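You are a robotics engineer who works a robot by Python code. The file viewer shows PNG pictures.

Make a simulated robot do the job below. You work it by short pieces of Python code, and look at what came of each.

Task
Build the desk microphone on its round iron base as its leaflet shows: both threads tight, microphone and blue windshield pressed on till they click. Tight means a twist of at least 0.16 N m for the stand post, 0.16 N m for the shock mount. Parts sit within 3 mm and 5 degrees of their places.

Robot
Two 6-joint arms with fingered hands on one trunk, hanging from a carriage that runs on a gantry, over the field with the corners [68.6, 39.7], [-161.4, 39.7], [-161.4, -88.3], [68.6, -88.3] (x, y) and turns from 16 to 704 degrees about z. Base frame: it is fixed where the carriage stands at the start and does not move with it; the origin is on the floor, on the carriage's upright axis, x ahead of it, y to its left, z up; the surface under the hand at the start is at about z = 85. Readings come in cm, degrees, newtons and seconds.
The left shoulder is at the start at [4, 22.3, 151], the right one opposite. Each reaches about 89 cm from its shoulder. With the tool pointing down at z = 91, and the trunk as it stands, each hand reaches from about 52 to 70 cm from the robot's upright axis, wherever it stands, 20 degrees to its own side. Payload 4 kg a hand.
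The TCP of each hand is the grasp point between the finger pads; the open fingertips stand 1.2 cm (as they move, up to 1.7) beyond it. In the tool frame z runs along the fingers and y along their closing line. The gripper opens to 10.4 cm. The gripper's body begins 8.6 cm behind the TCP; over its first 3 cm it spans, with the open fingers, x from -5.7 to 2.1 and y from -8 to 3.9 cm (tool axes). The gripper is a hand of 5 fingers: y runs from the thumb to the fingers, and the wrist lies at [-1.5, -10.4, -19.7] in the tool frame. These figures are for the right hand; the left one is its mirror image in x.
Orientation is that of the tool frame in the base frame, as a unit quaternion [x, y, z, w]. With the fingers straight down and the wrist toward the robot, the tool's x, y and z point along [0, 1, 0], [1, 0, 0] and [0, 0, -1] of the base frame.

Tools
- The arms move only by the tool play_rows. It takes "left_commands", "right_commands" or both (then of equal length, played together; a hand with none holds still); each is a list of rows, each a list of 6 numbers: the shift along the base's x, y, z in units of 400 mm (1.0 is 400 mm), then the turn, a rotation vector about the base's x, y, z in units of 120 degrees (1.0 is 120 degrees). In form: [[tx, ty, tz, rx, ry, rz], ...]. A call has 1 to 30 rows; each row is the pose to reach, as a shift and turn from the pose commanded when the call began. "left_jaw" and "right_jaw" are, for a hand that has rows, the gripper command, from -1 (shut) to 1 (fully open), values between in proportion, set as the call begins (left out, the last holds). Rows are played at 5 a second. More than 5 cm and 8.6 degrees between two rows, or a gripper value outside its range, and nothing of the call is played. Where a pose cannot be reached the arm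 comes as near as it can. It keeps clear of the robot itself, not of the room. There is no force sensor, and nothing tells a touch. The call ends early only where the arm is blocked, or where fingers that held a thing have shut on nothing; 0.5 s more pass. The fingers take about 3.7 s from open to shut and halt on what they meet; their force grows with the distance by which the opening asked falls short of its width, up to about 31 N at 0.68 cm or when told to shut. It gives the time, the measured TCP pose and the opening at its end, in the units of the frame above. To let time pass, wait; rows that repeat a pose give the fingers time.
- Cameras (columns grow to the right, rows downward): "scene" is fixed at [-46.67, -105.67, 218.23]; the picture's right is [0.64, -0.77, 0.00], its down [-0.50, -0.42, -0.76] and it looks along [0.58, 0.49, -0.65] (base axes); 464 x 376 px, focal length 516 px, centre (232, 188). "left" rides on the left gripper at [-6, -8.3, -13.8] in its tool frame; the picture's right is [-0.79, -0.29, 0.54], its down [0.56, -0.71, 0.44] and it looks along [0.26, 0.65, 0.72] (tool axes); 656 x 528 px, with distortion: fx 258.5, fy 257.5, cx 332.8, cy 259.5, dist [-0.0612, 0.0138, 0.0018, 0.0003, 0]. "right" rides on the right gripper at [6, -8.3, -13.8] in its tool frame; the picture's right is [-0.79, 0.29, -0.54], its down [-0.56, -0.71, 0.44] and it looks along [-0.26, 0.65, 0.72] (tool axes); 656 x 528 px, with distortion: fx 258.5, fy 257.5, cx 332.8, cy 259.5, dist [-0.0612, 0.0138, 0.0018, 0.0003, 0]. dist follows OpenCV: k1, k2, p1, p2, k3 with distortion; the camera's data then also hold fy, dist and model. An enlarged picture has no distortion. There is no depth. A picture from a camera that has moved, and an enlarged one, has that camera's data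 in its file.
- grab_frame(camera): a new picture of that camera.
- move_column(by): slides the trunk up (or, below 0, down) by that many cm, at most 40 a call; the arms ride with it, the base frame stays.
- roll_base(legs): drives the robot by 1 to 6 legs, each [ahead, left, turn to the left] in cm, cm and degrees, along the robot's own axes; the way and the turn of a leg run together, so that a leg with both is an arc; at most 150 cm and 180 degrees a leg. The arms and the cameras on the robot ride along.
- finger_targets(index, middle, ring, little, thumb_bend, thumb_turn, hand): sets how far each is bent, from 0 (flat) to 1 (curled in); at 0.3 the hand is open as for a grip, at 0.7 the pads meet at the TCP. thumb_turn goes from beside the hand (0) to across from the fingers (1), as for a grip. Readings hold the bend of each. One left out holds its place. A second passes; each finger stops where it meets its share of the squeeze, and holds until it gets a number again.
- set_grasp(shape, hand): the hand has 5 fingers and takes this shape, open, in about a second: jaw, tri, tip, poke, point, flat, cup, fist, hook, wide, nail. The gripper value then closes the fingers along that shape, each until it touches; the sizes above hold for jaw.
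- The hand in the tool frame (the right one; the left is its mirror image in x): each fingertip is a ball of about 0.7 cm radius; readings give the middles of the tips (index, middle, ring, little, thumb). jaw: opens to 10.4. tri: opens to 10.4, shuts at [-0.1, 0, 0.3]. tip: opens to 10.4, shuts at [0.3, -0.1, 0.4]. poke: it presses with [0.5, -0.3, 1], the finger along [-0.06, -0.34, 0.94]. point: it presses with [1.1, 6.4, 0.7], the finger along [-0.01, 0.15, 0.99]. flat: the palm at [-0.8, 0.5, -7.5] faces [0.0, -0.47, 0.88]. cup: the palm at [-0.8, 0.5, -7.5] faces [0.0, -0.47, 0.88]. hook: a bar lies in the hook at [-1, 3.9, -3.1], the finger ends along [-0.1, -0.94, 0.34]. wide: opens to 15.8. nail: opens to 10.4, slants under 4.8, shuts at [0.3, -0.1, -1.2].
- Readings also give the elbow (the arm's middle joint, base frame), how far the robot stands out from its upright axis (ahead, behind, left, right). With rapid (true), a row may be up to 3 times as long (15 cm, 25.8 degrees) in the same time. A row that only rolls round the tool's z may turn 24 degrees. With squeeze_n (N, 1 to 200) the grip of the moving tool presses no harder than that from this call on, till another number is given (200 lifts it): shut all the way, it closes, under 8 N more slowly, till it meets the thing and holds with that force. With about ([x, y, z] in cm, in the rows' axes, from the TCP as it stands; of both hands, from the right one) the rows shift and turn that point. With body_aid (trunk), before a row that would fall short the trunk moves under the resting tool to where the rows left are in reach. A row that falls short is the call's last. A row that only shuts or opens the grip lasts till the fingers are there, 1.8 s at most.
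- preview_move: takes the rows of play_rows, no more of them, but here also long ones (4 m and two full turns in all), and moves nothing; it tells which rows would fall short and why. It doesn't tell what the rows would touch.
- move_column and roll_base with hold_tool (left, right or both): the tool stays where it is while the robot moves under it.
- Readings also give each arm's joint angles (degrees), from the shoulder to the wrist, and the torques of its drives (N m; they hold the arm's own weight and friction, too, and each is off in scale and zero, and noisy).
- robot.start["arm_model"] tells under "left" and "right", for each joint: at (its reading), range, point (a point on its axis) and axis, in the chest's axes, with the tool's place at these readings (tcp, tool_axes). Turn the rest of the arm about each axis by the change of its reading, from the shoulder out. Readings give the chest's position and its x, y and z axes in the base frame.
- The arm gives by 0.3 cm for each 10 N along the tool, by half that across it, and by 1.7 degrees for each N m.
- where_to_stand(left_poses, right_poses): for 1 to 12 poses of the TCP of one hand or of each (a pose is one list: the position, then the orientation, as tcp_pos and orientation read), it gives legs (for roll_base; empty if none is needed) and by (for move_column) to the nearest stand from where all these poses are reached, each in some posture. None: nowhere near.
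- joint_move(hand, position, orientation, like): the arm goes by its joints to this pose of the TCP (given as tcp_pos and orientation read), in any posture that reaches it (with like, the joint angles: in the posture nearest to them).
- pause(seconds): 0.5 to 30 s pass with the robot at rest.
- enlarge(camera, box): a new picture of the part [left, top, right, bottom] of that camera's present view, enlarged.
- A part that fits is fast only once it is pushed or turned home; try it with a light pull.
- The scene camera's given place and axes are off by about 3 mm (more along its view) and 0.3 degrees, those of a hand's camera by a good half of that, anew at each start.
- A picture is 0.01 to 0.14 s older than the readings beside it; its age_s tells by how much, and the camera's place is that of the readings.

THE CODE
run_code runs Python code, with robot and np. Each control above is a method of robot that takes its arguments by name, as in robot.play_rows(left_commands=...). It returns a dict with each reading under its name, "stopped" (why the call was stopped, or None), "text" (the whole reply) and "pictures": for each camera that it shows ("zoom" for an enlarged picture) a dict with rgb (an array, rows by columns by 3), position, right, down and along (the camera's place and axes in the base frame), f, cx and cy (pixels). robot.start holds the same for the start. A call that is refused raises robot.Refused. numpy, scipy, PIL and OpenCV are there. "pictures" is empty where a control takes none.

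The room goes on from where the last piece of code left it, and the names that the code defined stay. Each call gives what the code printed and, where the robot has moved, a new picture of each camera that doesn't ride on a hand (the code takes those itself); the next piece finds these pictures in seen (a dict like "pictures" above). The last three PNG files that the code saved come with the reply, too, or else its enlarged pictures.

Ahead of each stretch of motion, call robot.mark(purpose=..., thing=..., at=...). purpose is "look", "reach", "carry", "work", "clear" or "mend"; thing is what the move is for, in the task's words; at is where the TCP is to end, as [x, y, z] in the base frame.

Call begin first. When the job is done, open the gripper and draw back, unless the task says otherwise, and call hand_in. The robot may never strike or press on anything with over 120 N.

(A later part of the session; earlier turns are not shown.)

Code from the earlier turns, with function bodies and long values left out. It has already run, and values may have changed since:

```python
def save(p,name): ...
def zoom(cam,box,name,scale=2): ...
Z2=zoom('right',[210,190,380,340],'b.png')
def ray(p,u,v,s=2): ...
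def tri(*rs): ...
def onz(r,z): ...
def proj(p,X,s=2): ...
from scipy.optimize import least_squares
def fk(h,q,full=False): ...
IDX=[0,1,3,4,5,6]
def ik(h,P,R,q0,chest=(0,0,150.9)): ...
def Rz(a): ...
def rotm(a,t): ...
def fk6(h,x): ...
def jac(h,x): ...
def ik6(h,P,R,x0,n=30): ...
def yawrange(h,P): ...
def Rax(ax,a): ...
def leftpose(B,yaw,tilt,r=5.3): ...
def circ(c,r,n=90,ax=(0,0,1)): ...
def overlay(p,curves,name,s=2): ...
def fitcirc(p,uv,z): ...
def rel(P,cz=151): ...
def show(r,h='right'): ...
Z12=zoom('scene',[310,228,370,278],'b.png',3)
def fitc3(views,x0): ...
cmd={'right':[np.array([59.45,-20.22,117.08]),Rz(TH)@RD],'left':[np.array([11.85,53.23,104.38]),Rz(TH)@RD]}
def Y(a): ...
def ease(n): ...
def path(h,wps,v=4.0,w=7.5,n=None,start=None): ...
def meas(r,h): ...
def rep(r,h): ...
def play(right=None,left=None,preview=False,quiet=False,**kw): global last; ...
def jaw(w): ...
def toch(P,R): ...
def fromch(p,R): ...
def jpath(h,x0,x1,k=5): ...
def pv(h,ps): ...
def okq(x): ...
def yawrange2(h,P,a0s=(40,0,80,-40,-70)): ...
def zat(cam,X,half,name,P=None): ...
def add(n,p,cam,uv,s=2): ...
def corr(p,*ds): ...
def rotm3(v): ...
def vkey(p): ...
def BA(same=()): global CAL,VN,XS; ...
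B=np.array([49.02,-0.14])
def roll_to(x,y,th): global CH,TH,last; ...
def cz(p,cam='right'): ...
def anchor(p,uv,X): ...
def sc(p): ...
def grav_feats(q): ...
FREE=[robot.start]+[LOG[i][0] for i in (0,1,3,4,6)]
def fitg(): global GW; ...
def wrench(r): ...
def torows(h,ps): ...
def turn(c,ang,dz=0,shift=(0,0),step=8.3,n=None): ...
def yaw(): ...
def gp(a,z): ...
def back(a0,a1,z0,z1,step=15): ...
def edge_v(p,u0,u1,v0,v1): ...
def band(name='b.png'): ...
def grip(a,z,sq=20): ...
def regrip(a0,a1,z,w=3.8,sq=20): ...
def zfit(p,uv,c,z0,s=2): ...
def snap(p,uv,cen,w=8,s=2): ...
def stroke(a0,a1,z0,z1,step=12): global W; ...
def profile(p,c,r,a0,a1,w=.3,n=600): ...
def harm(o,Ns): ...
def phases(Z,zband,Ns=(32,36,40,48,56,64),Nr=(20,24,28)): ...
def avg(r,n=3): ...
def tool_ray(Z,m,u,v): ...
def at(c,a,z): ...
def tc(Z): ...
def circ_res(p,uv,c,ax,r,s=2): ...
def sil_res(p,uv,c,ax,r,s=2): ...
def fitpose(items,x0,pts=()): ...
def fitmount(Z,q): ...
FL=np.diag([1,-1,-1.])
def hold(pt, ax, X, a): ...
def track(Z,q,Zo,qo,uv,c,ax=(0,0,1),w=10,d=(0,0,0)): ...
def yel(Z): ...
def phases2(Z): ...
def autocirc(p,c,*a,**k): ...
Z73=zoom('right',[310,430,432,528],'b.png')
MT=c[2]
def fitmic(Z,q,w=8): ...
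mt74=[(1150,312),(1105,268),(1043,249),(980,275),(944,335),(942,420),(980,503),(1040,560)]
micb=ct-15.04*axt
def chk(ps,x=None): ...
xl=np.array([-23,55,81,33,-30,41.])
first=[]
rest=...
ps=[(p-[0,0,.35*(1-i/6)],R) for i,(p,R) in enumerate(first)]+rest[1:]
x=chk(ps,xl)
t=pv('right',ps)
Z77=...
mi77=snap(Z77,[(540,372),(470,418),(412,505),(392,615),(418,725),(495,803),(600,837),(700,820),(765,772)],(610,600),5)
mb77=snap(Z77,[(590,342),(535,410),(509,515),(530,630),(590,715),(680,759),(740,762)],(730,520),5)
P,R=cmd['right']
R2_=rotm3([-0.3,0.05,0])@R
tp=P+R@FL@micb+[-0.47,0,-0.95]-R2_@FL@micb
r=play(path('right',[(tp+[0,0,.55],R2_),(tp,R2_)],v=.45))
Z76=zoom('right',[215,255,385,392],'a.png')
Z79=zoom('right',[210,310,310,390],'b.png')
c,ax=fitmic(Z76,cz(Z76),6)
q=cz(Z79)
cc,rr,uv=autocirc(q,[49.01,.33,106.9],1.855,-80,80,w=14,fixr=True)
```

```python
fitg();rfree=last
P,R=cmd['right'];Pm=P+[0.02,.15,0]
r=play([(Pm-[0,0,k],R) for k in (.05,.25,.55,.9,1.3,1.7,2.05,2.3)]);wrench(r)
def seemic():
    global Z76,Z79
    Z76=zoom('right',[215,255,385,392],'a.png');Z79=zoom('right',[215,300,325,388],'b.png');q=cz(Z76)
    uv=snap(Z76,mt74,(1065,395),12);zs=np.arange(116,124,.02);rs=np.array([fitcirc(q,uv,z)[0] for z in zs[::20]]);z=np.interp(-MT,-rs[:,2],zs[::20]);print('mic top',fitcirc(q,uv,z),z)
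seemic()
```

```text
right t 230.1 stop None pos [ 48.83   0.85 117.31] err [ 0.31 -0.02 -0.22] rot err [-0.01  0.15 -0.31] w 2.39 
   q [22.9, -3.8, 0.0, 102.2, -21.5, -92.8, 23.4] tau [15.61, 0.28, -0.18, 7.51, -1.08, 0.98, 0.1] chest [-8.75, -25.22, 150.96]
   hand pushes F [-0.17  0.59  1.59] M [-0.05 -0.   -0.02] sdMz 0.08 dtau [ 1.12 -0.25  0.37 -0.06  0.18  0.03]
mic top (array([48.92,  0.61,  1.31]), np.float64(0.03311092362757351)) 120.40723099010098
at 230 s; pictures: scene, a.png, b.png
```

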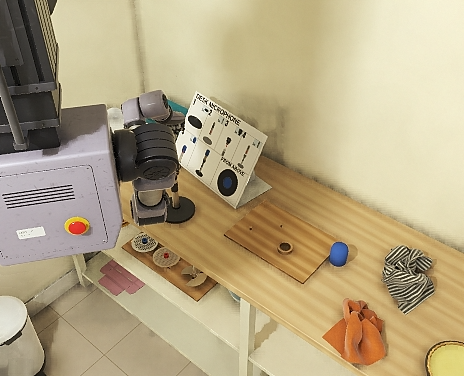

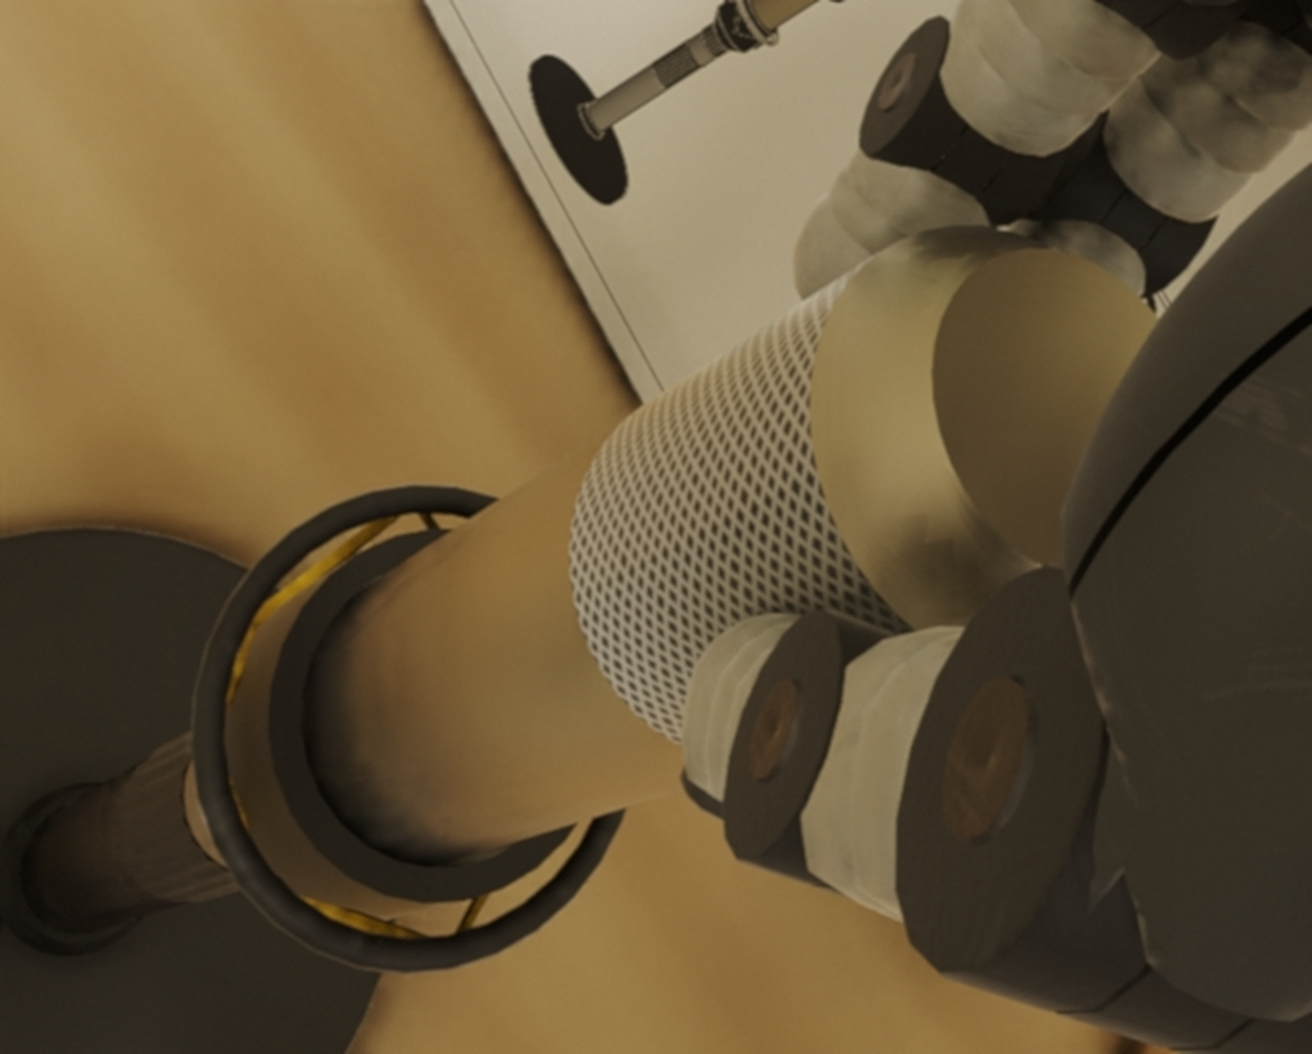

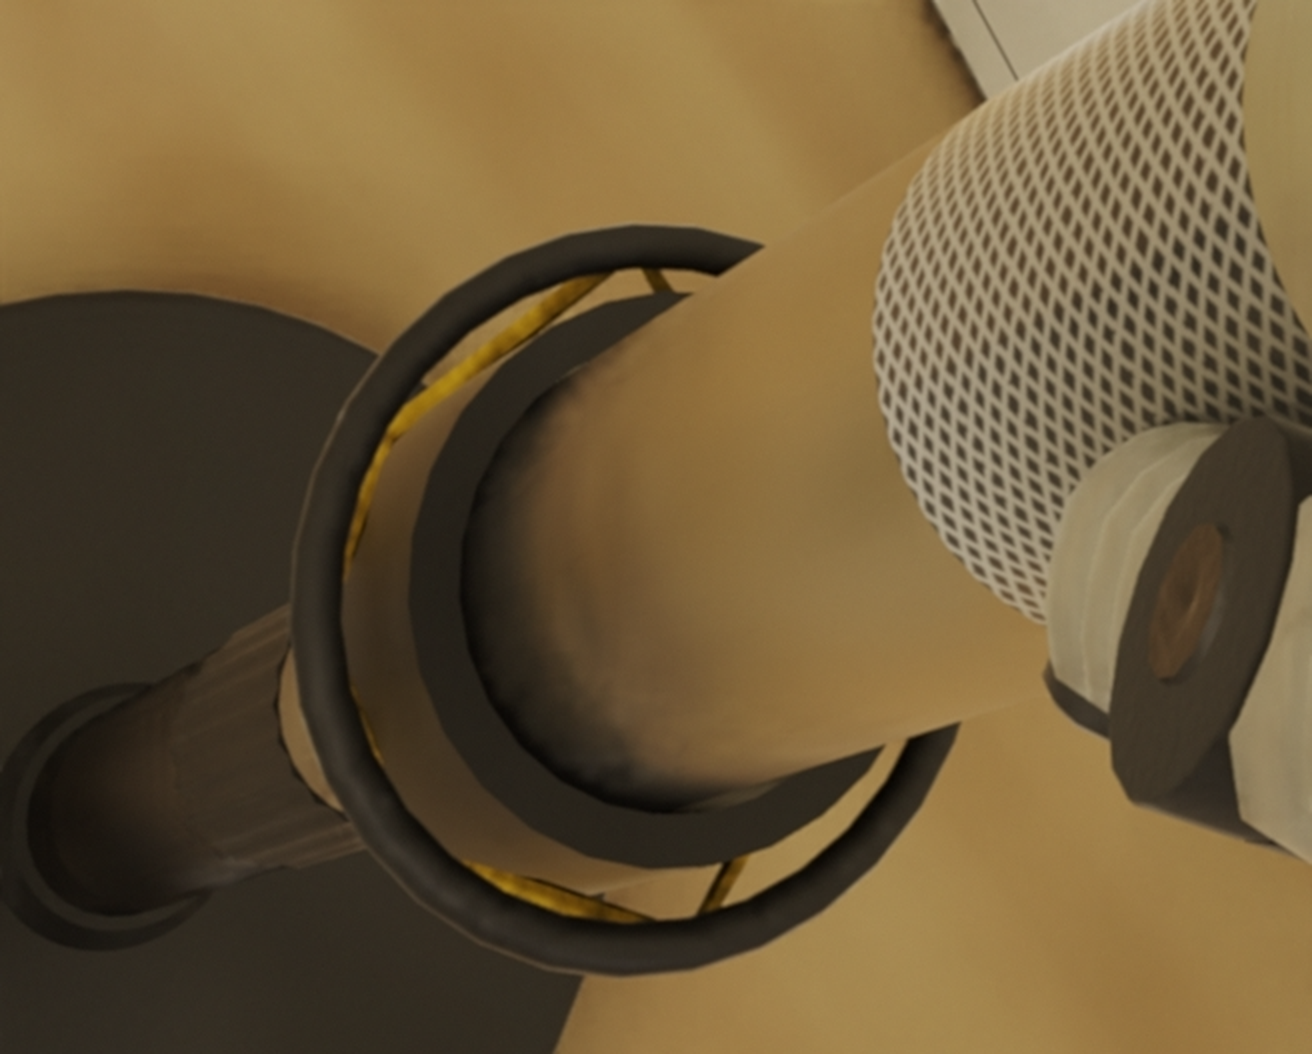

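```python
FREE.append(last);fitg();rfree=last
def dwr(r,r0):
    q=dict(r);g=lambda r:np.hstack([grav_feats(np.array(r['right_joint angles'])[IDX]),np.eye(6)])@GW
    t=np.array(r['right_joint torques'],float);t[IDX]-=np.array(r0['right_joint torques'])[IDX]-g(r0);q['right_joint torques']=t;return wrench(q)
robot.mark(purpose='work',thing='microphone',at=[48.8,0.8,116.4])
P,R=cmd['right']
r=play([(P+np.array([-.05,-.06,-1.4])*s,R) for s in ease(6)]);dwr(r,rfree);seemic()
```

```text
right t 231.5 stop None pos [ 48.85   0.54 116.53] err [ 0.38 -0.27  0.4 ] rot err [ 0.21 -0.13 -0.47] w 2.41 
   q [21.7, -3.6, 0.0, 101.9, -21.3, -91.3, 23.9] tau [10.81, 0.74, -0.02, 5.4, -0.56, 0.35, 0.01] chest [-8.72, -25.21, 150.98]
   hand pushes F [ 0.98 -0.85 -7.79] M [0.15 0.   0.1 ] sdMz 0.08 dtau [-4.56  0.41 -2.2   0.54 -0.62 -0.09]
mic top (array([48.99,  0.43,  1.31]), np.float64(0.023670513884435085)) 119.40310284848638
at 232 s; pictures: scene, a.png, b.png
```

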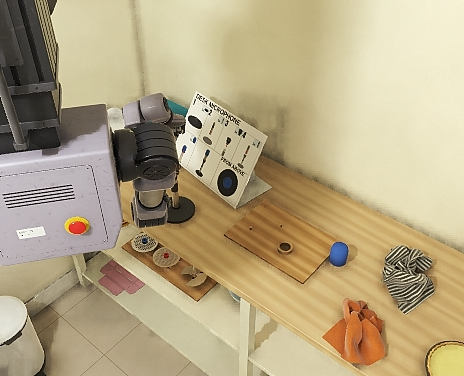

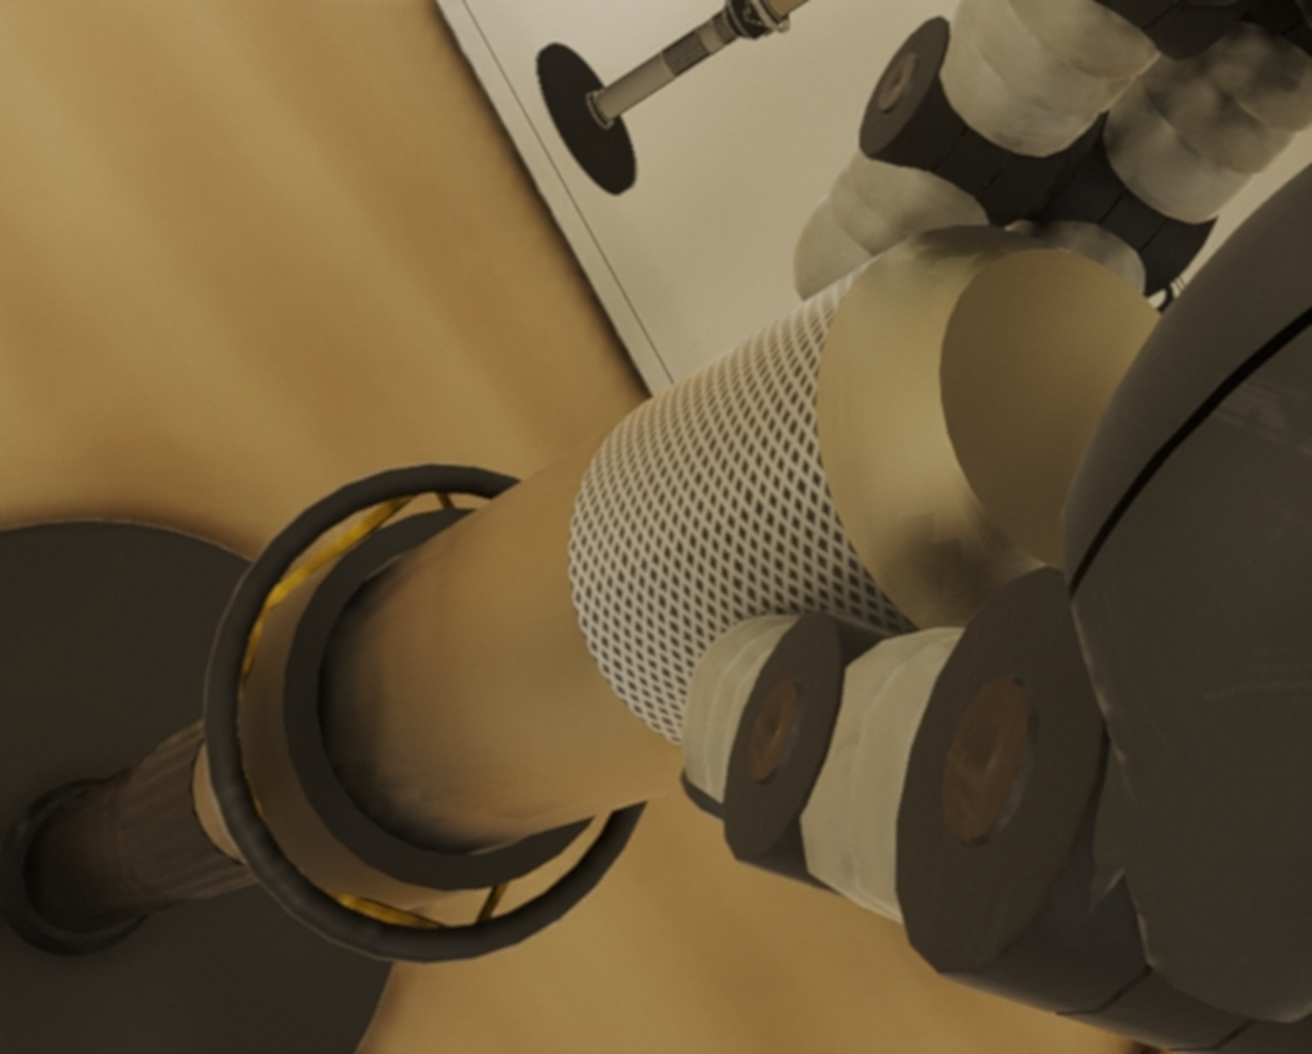

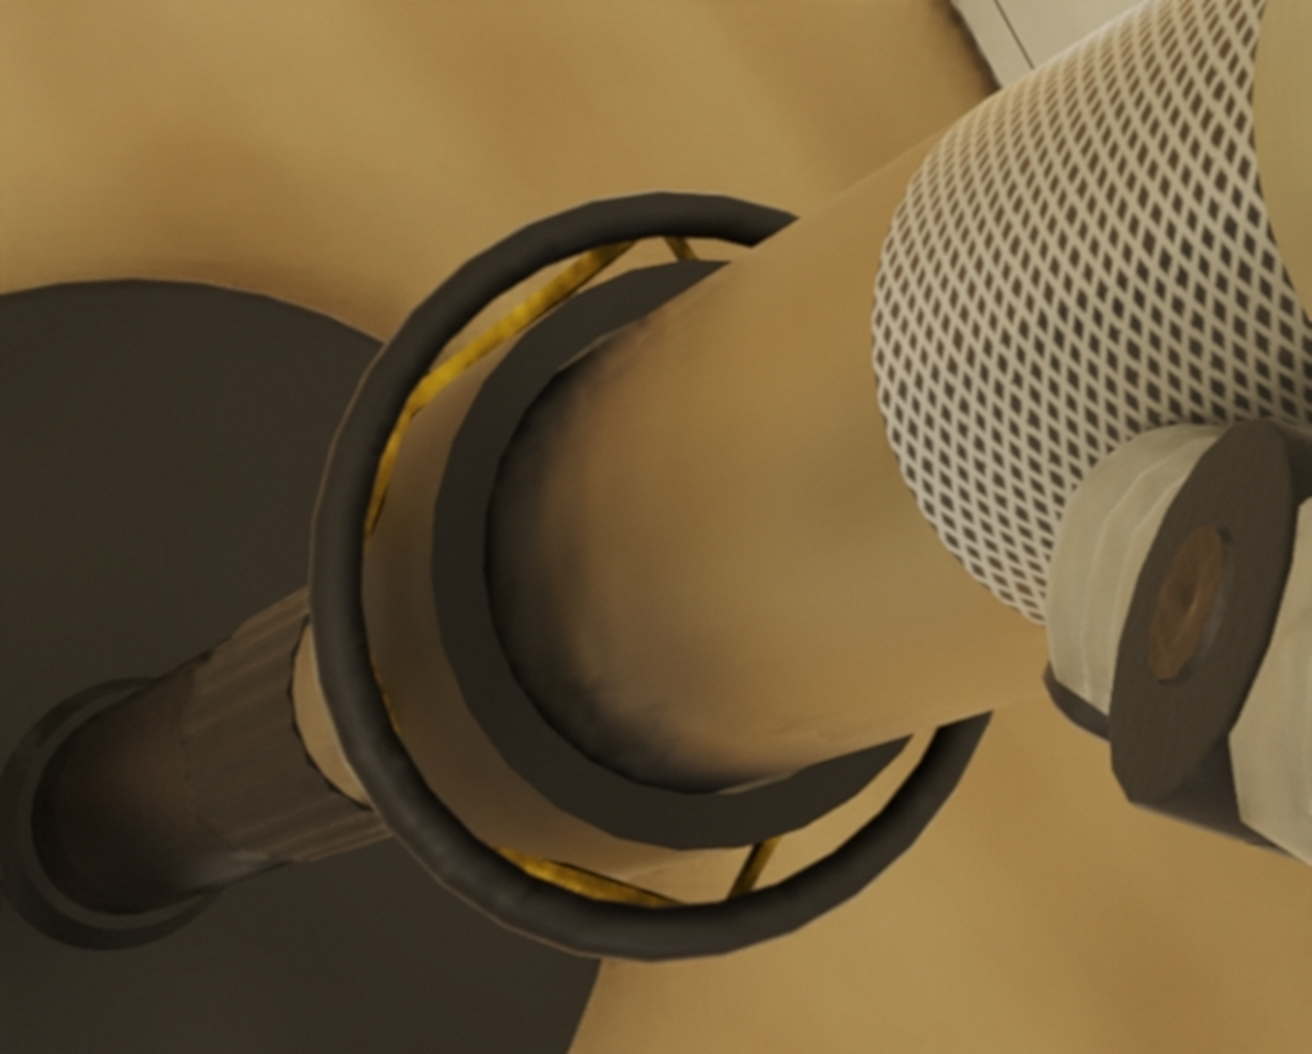

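```python
def depth():
    q=cz(Z76);cc,rr,uv=autocirc(q,[49.05,.4,106.9],1.855,-70,70,w=10,fixr=True)
    uv=snap(Z76,mt74,(1065,395),14);z=zfit(q,uv,cc[:2],119)[0];print('mic top over rim',z[0]-106.9,z[1],cc)
depth()
P,R=cmd['right']
r=play([(P+np.array([-.04,.05,-1.0])*s,R) for s in ease(5)]);dwr(r,rfree);seemic();depth()
```

```text
mic top over rim 12.36483090821298 1.3260394615528455 [ 49.11   0.38 106.9 ]
right t 232.7 stop None pos [ 49.05   0.76 116.32] err [ 0.62 -0.1   1.19] rot err [ 0.18 -0.39 -0.47] w 2.43 
   q [21.6, -3.7, 0.0, 101.5, -21.5, -90.7, 24.2] tau [3.74, -0.53, -0.39, -1.23, 1.05, -0.15, -0.02] chest [-8.58, -25.11, 151.15]
   hand pushes F [  6.03   3.88 -26.48] M [ 0.08 -0.02  0.08] sdMz 0.08 dtau [-11.61  -0.83  -8.84   2.15  -1.1   -0.12]
mic top (array([49.19,  0.51,  1.31]), np.float64(0.07892479761853632)) 119.24341136211453
mic top over rim 12.450432369530915 1.3650510389021977 [ 49.11   0.39 106.9 ]
at 233 s; pictures: scene, a.png, b.png
```

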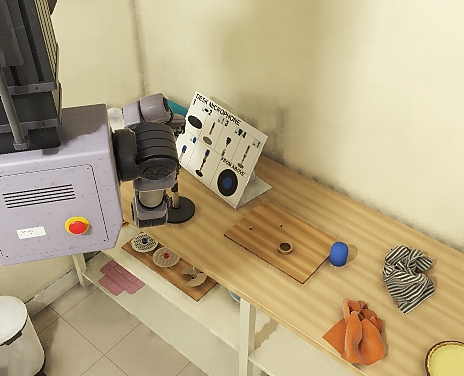

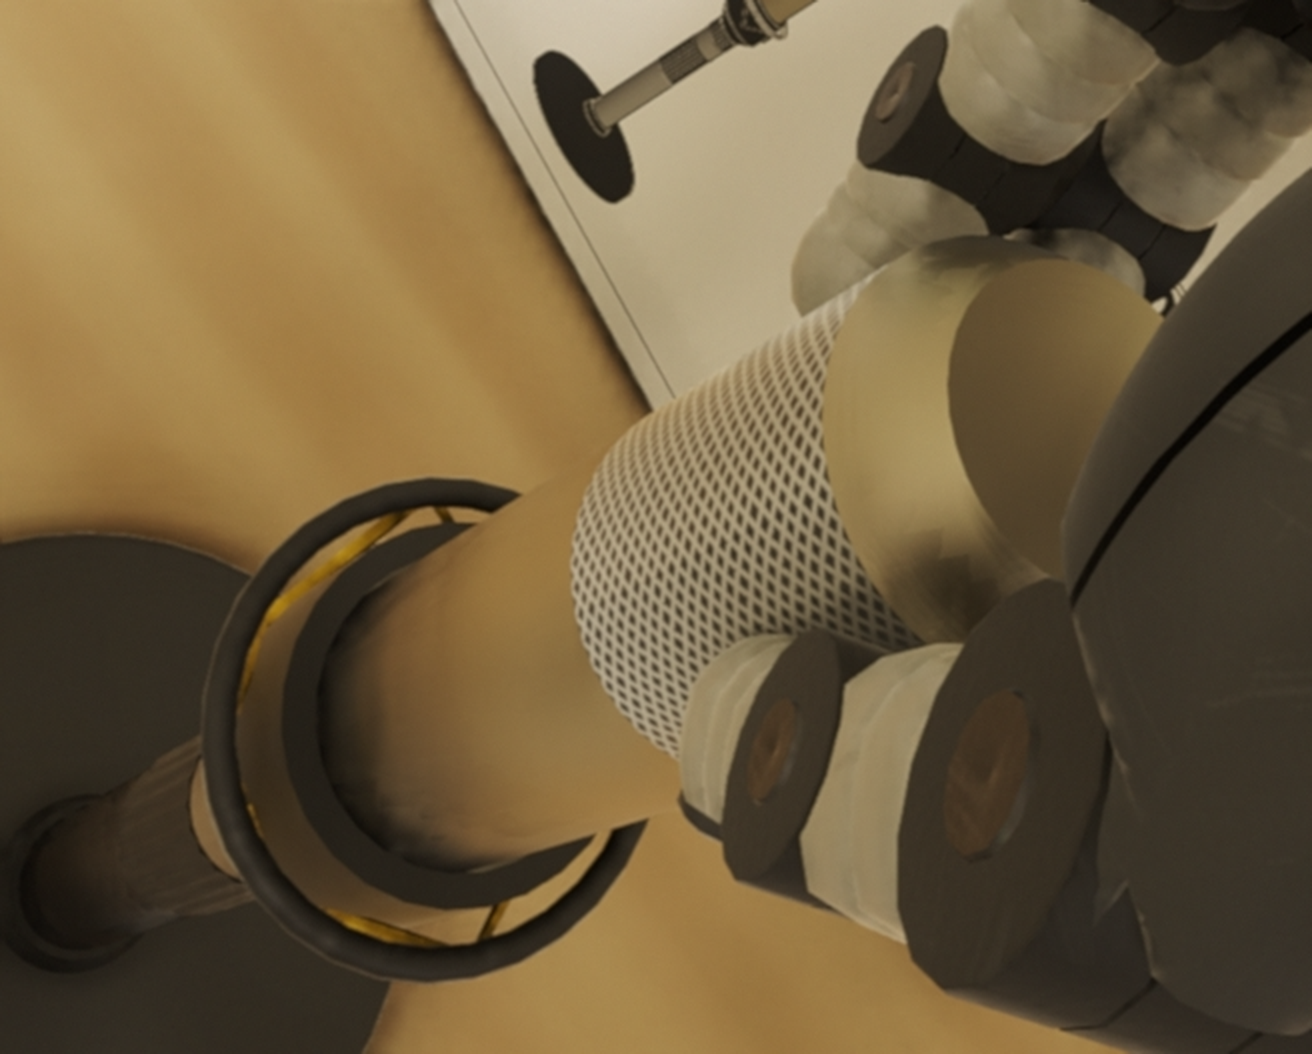

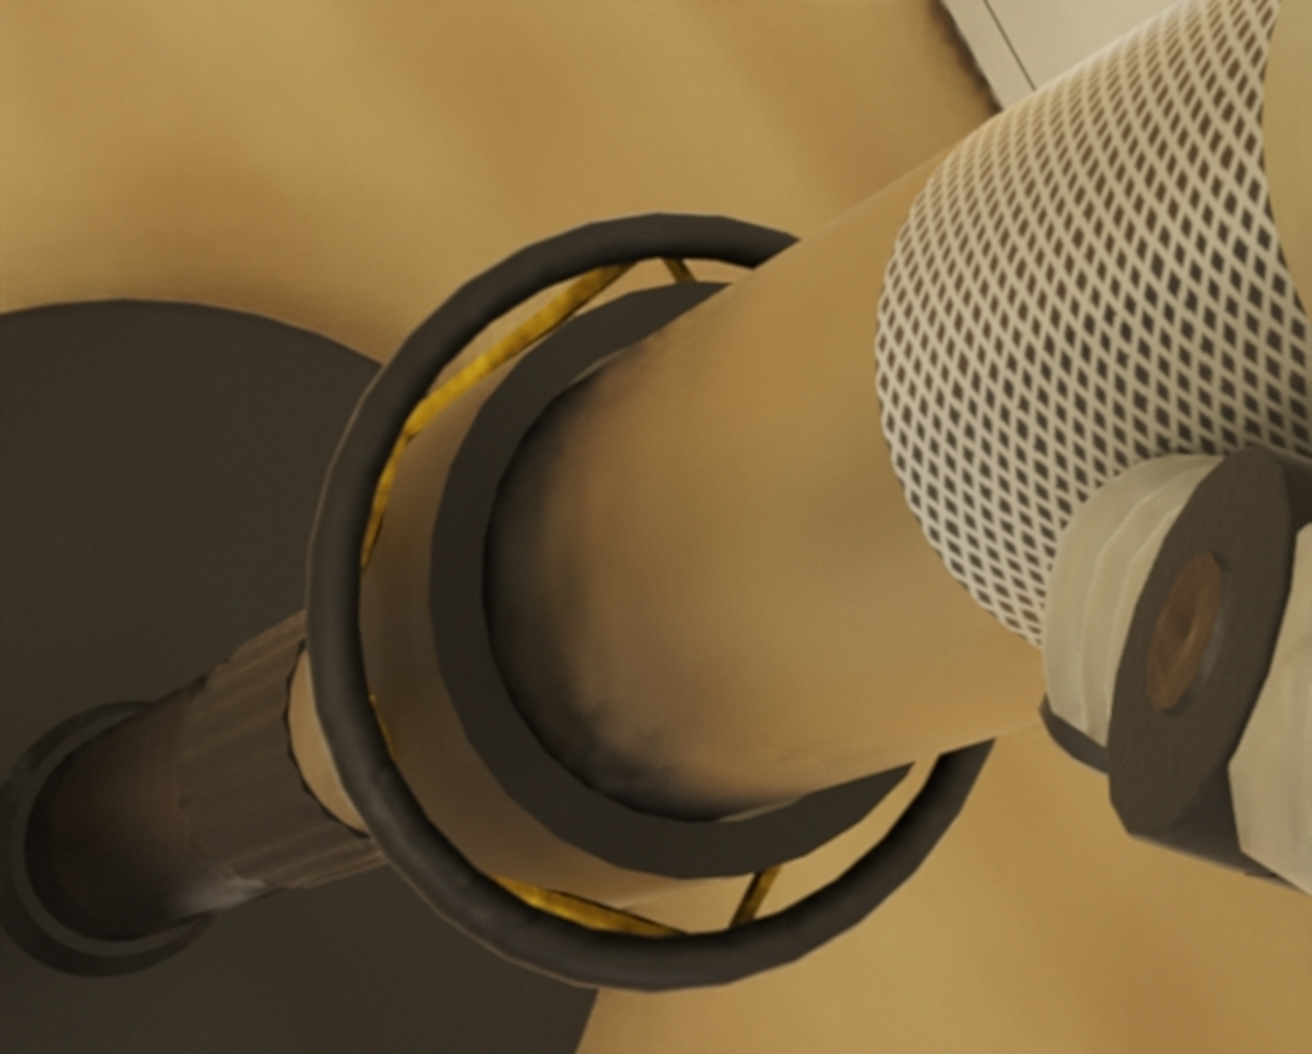

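```python
P,R=cmd['right']
r=play([(P+np.array([.08,-.08,1.95])*s,R) for s in ease(6)]);dwr(r,rfree);seemic();depth()
```

```text
right t 234.3 stop None pos [ 48.68   0.59 116.61] err [ 0.17 -0.19 -0.47] rot err [-0.13 -0.04 -0.31] w 2.33 
   q [21.9, -3.7, 0.0, 102.0, -21.4, -91.8, 23.7] tau [17.8, -0.18, -0.01, 10.76, -1.79, 1.04, -0.01] chest [-8.67, -25.23, 151.09]
   hand pushes F [-4.12 -2.74  8.74] M [ 0.03 -0.13  0.1 ] sdMz 0.08 dtau [ 2.37 -0.48  3.16 -0.7   0.05 -0.12]
mic top (array([49.  ,  0.21,  1.31]), np.float64(0.024331462223221134)) 119.28901006079838
mic top over rim 12.316107775415517 1.3123148647510159 [ 49.05   0.22 106.9 ]
at 234 s; pictures: scene, a.png, b.png
```

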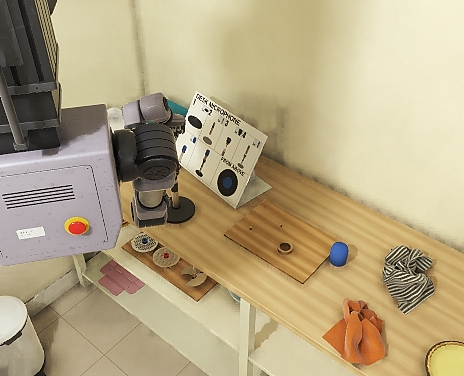

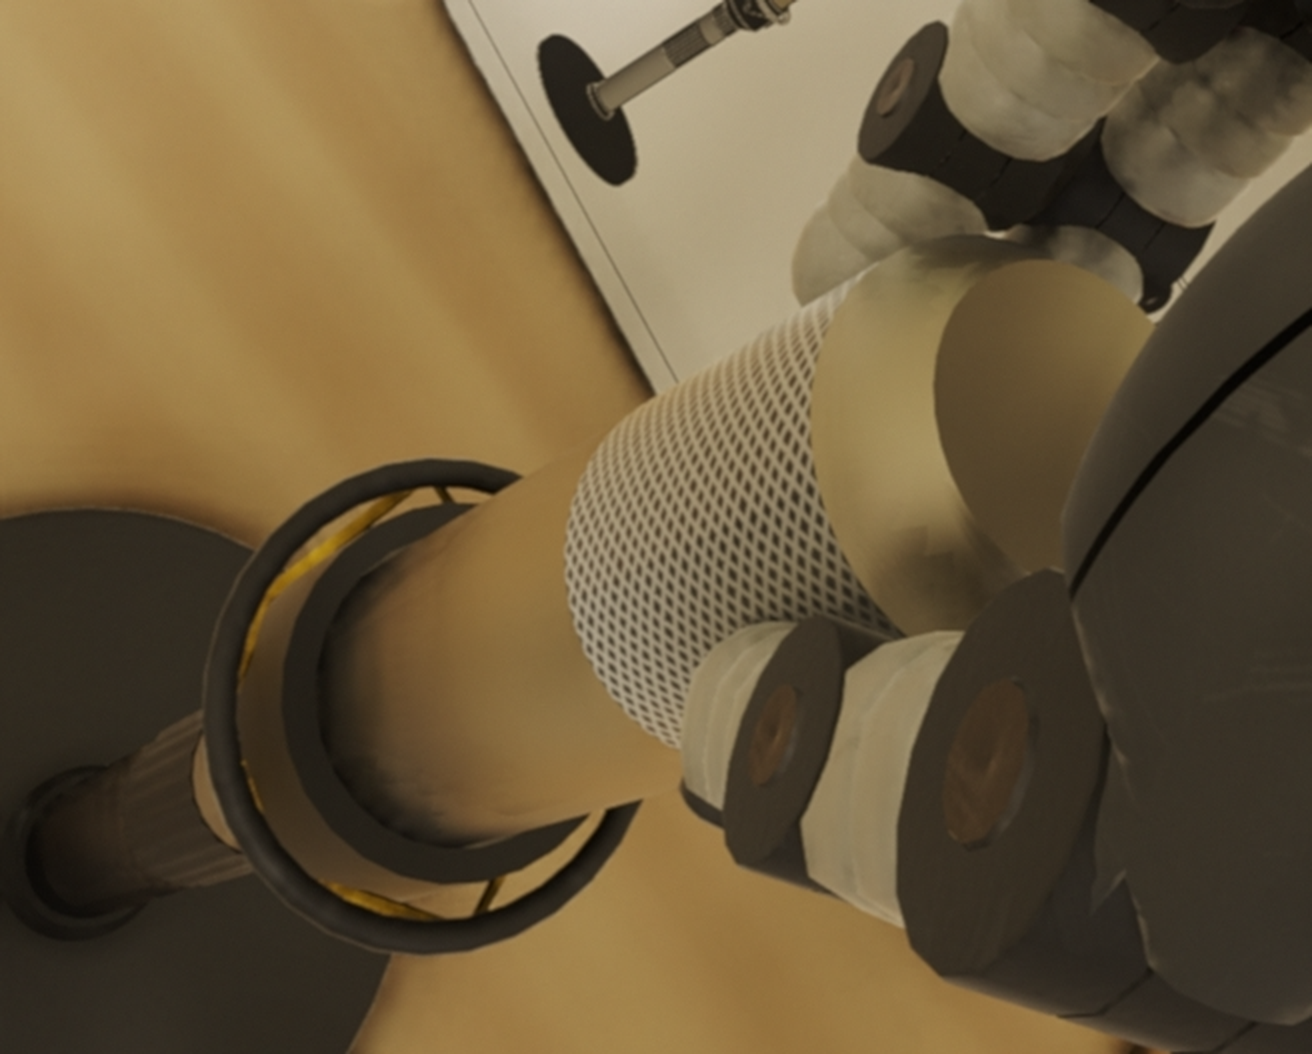

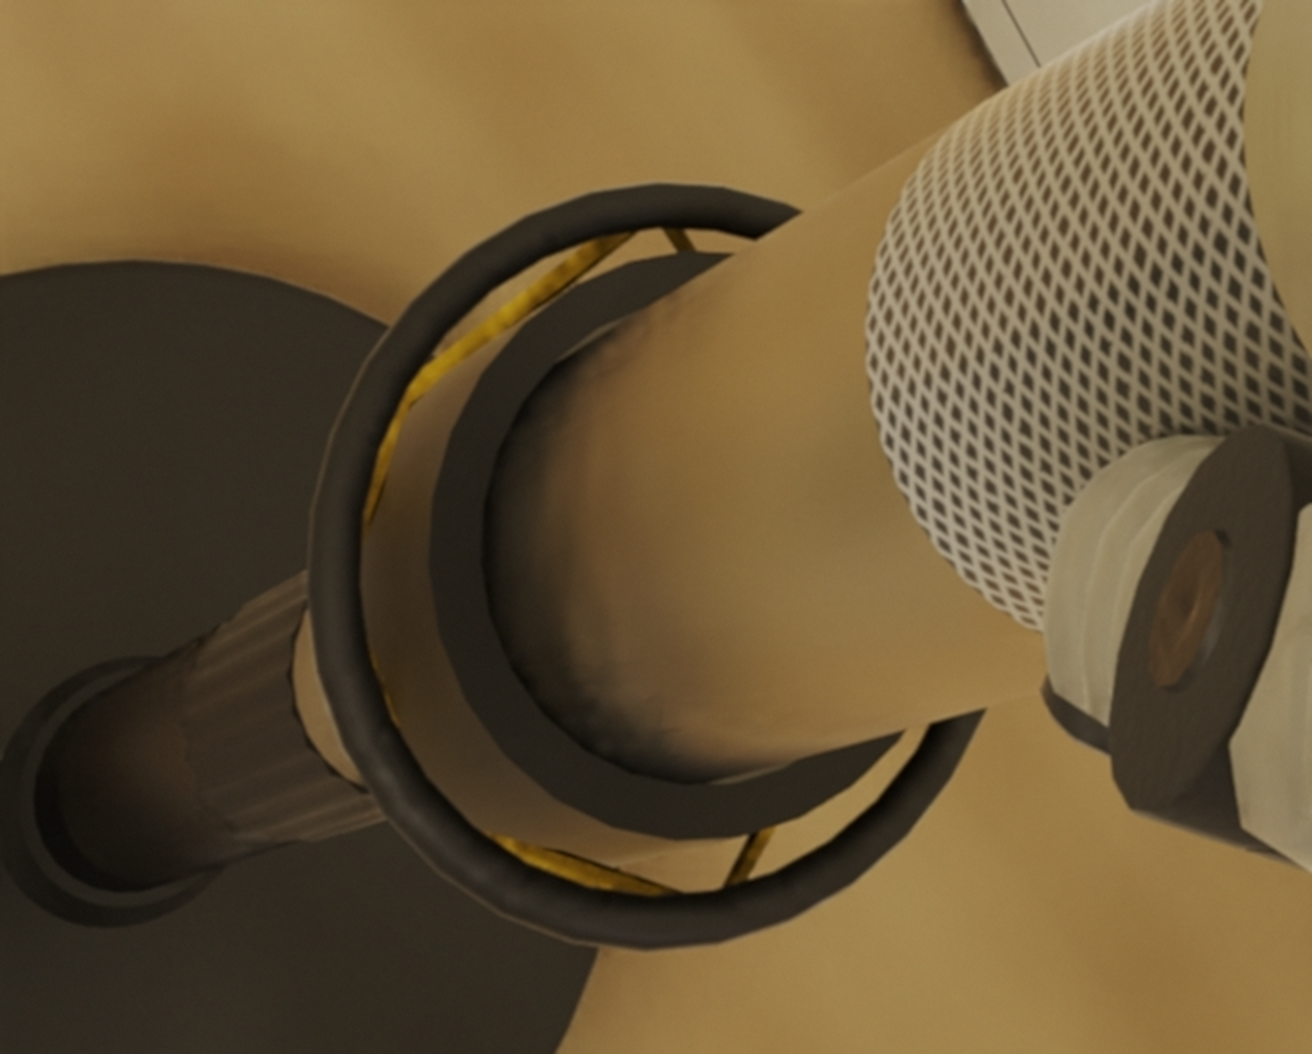

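```python
sil=[(cz(Z12,'scene'),[(494,460),(454,680),(887,540),(842,760)],3),(cz(Z2),[(880,782),(955,741),(955,957),(1035,922)],2),(cz(Z73),[(530,433),(790,507)],2)]
s=least_squares(lambda x:np.concatenate([sil_res(p,uv,np.r_[x[:2],88],np.array([0,0,1.]),x[2],sc_) for p,uv,sc_ in sil]),[66.5,-58.3,2.7]);print(s.x,s.fun);WS=s.x[:2];WR=s.x[2]
def hz(p,u,v,s):
    o,d=ray(p,u,v,s);t=((WS-o[:2])@d[:2])/(d[:2]@d[:2]);return (o+t*d)[2]
print('corners',[hz(cz(Z12,'scene'),*uv,3) for uv in [(497,440),(891,520),(451,700),(838,775)]],hz(cz(Z73),805,511,2),hz(cz(Z73),505,426,2))
prof=[(85.3,WR-.2),(85.7,WR),(90.9,WR),(92.3,WR*.8),(93,WR*.4)]
overlay(cz(Z12,'scene'),[circ([*WS,z],r_) for z,r_ in prof],'a.png',3);overlay(cz(Z73),[circ([*WS,z],r_) for z,r_ in prof],'b.png');overlay(cz(Z2),[circ([*WS,z],r_) for z,r_ in prof],'c.png')
for z in (90,93,96,100): print(z,yawrange2('right',toch([*WS,z],np.eye(3))[0]))
for z in (118,122,126): print(z,yawrange2('right',toch([49,.3,z],np.eye(3))[0],a0s=(0,)))
for a in (-40,-50,-60,-70,-80,-90):
  for z in (90,96):print(a,z,ik6('right',*toch([*WS,z],Y(a)),xl))
```

```text
[ 66.11 -58.72   2.88] [ 0.01  0.01 -0.04  0.   -0.   -0.1   0.    0.01  0.04  0.05]
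corners [np.float64(91.12624027842017), np.float64(91.24537119954375), np.float64(85.4132134498808), np.float64(85.65785235578835)] 91.00408885334267 85.54935472522715
90 (-120, -40)
93 (-135, -30)
96 (-145, -20)
100 (-160, -10)
118 (-90, 80)
122 (-85, 75)
126 (-75, 65)
-40 90 (array([ -3.73,  53.79,  24.8 , 110.2 , -24.57, -49.09]), np.float64(0.008881328537211249))
-40 96 (array([-36.13,  63.34,  59.67,  83.76,  -9.26,   6.03]), np.float64(0.00560273836419047))
-50 90 (array([-15.22,  51.08,  41.74,  70.06, -14.22,   5.79]), np.float64(0.003190453092317081))
-50 96 (array([-36.86,  59.48,  60.09,  41.71, -10.07,  52.74]), np.float64(0.009065890033111751))
-60 90 (array([-16.2 ,  48.34,  42.82,  39.6 , -14.89,  42.51]), np.float64(0.0017089107894412584))
-60 96 (array([-36.51,  58.4 ,  60.72,  26.01, -16.03,  75.14]), np.float64(0.0002541453773318453))
-70 90 (array([-15.64,  47.03,  42.9 ,  23.78, -19.8 ,  64.72]), np.float64(0.0006089195033564685))
-70 96 (array([-35.35,  57.94,  62.34,  21.53, -24.27,  86.62]), np.float64(0.0003589244718744158))
-80 90 (array([-13.99,  46.21,  43.  ,  16.93, -26.73,  77.78]), np.float64(0.0006825884154549741))
-80 96 (array([-32.92,  57.28,  63.48,  21.  , -33.12,  93.49]), np.float64(0.0006494415642065963))
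-90 90 (array([-11.05,  45.4 ,  42.09,  14.02, -34.  ,  86.22]), np.float64(0.005495438266752055))
-90 96 (array([-29.27,  56.26,  63.54,  21.55, -41.84,  98.4 ]), np.float64(0.003006064674635417))
at 234 s; pictures: a.png, b.png, c.png
```

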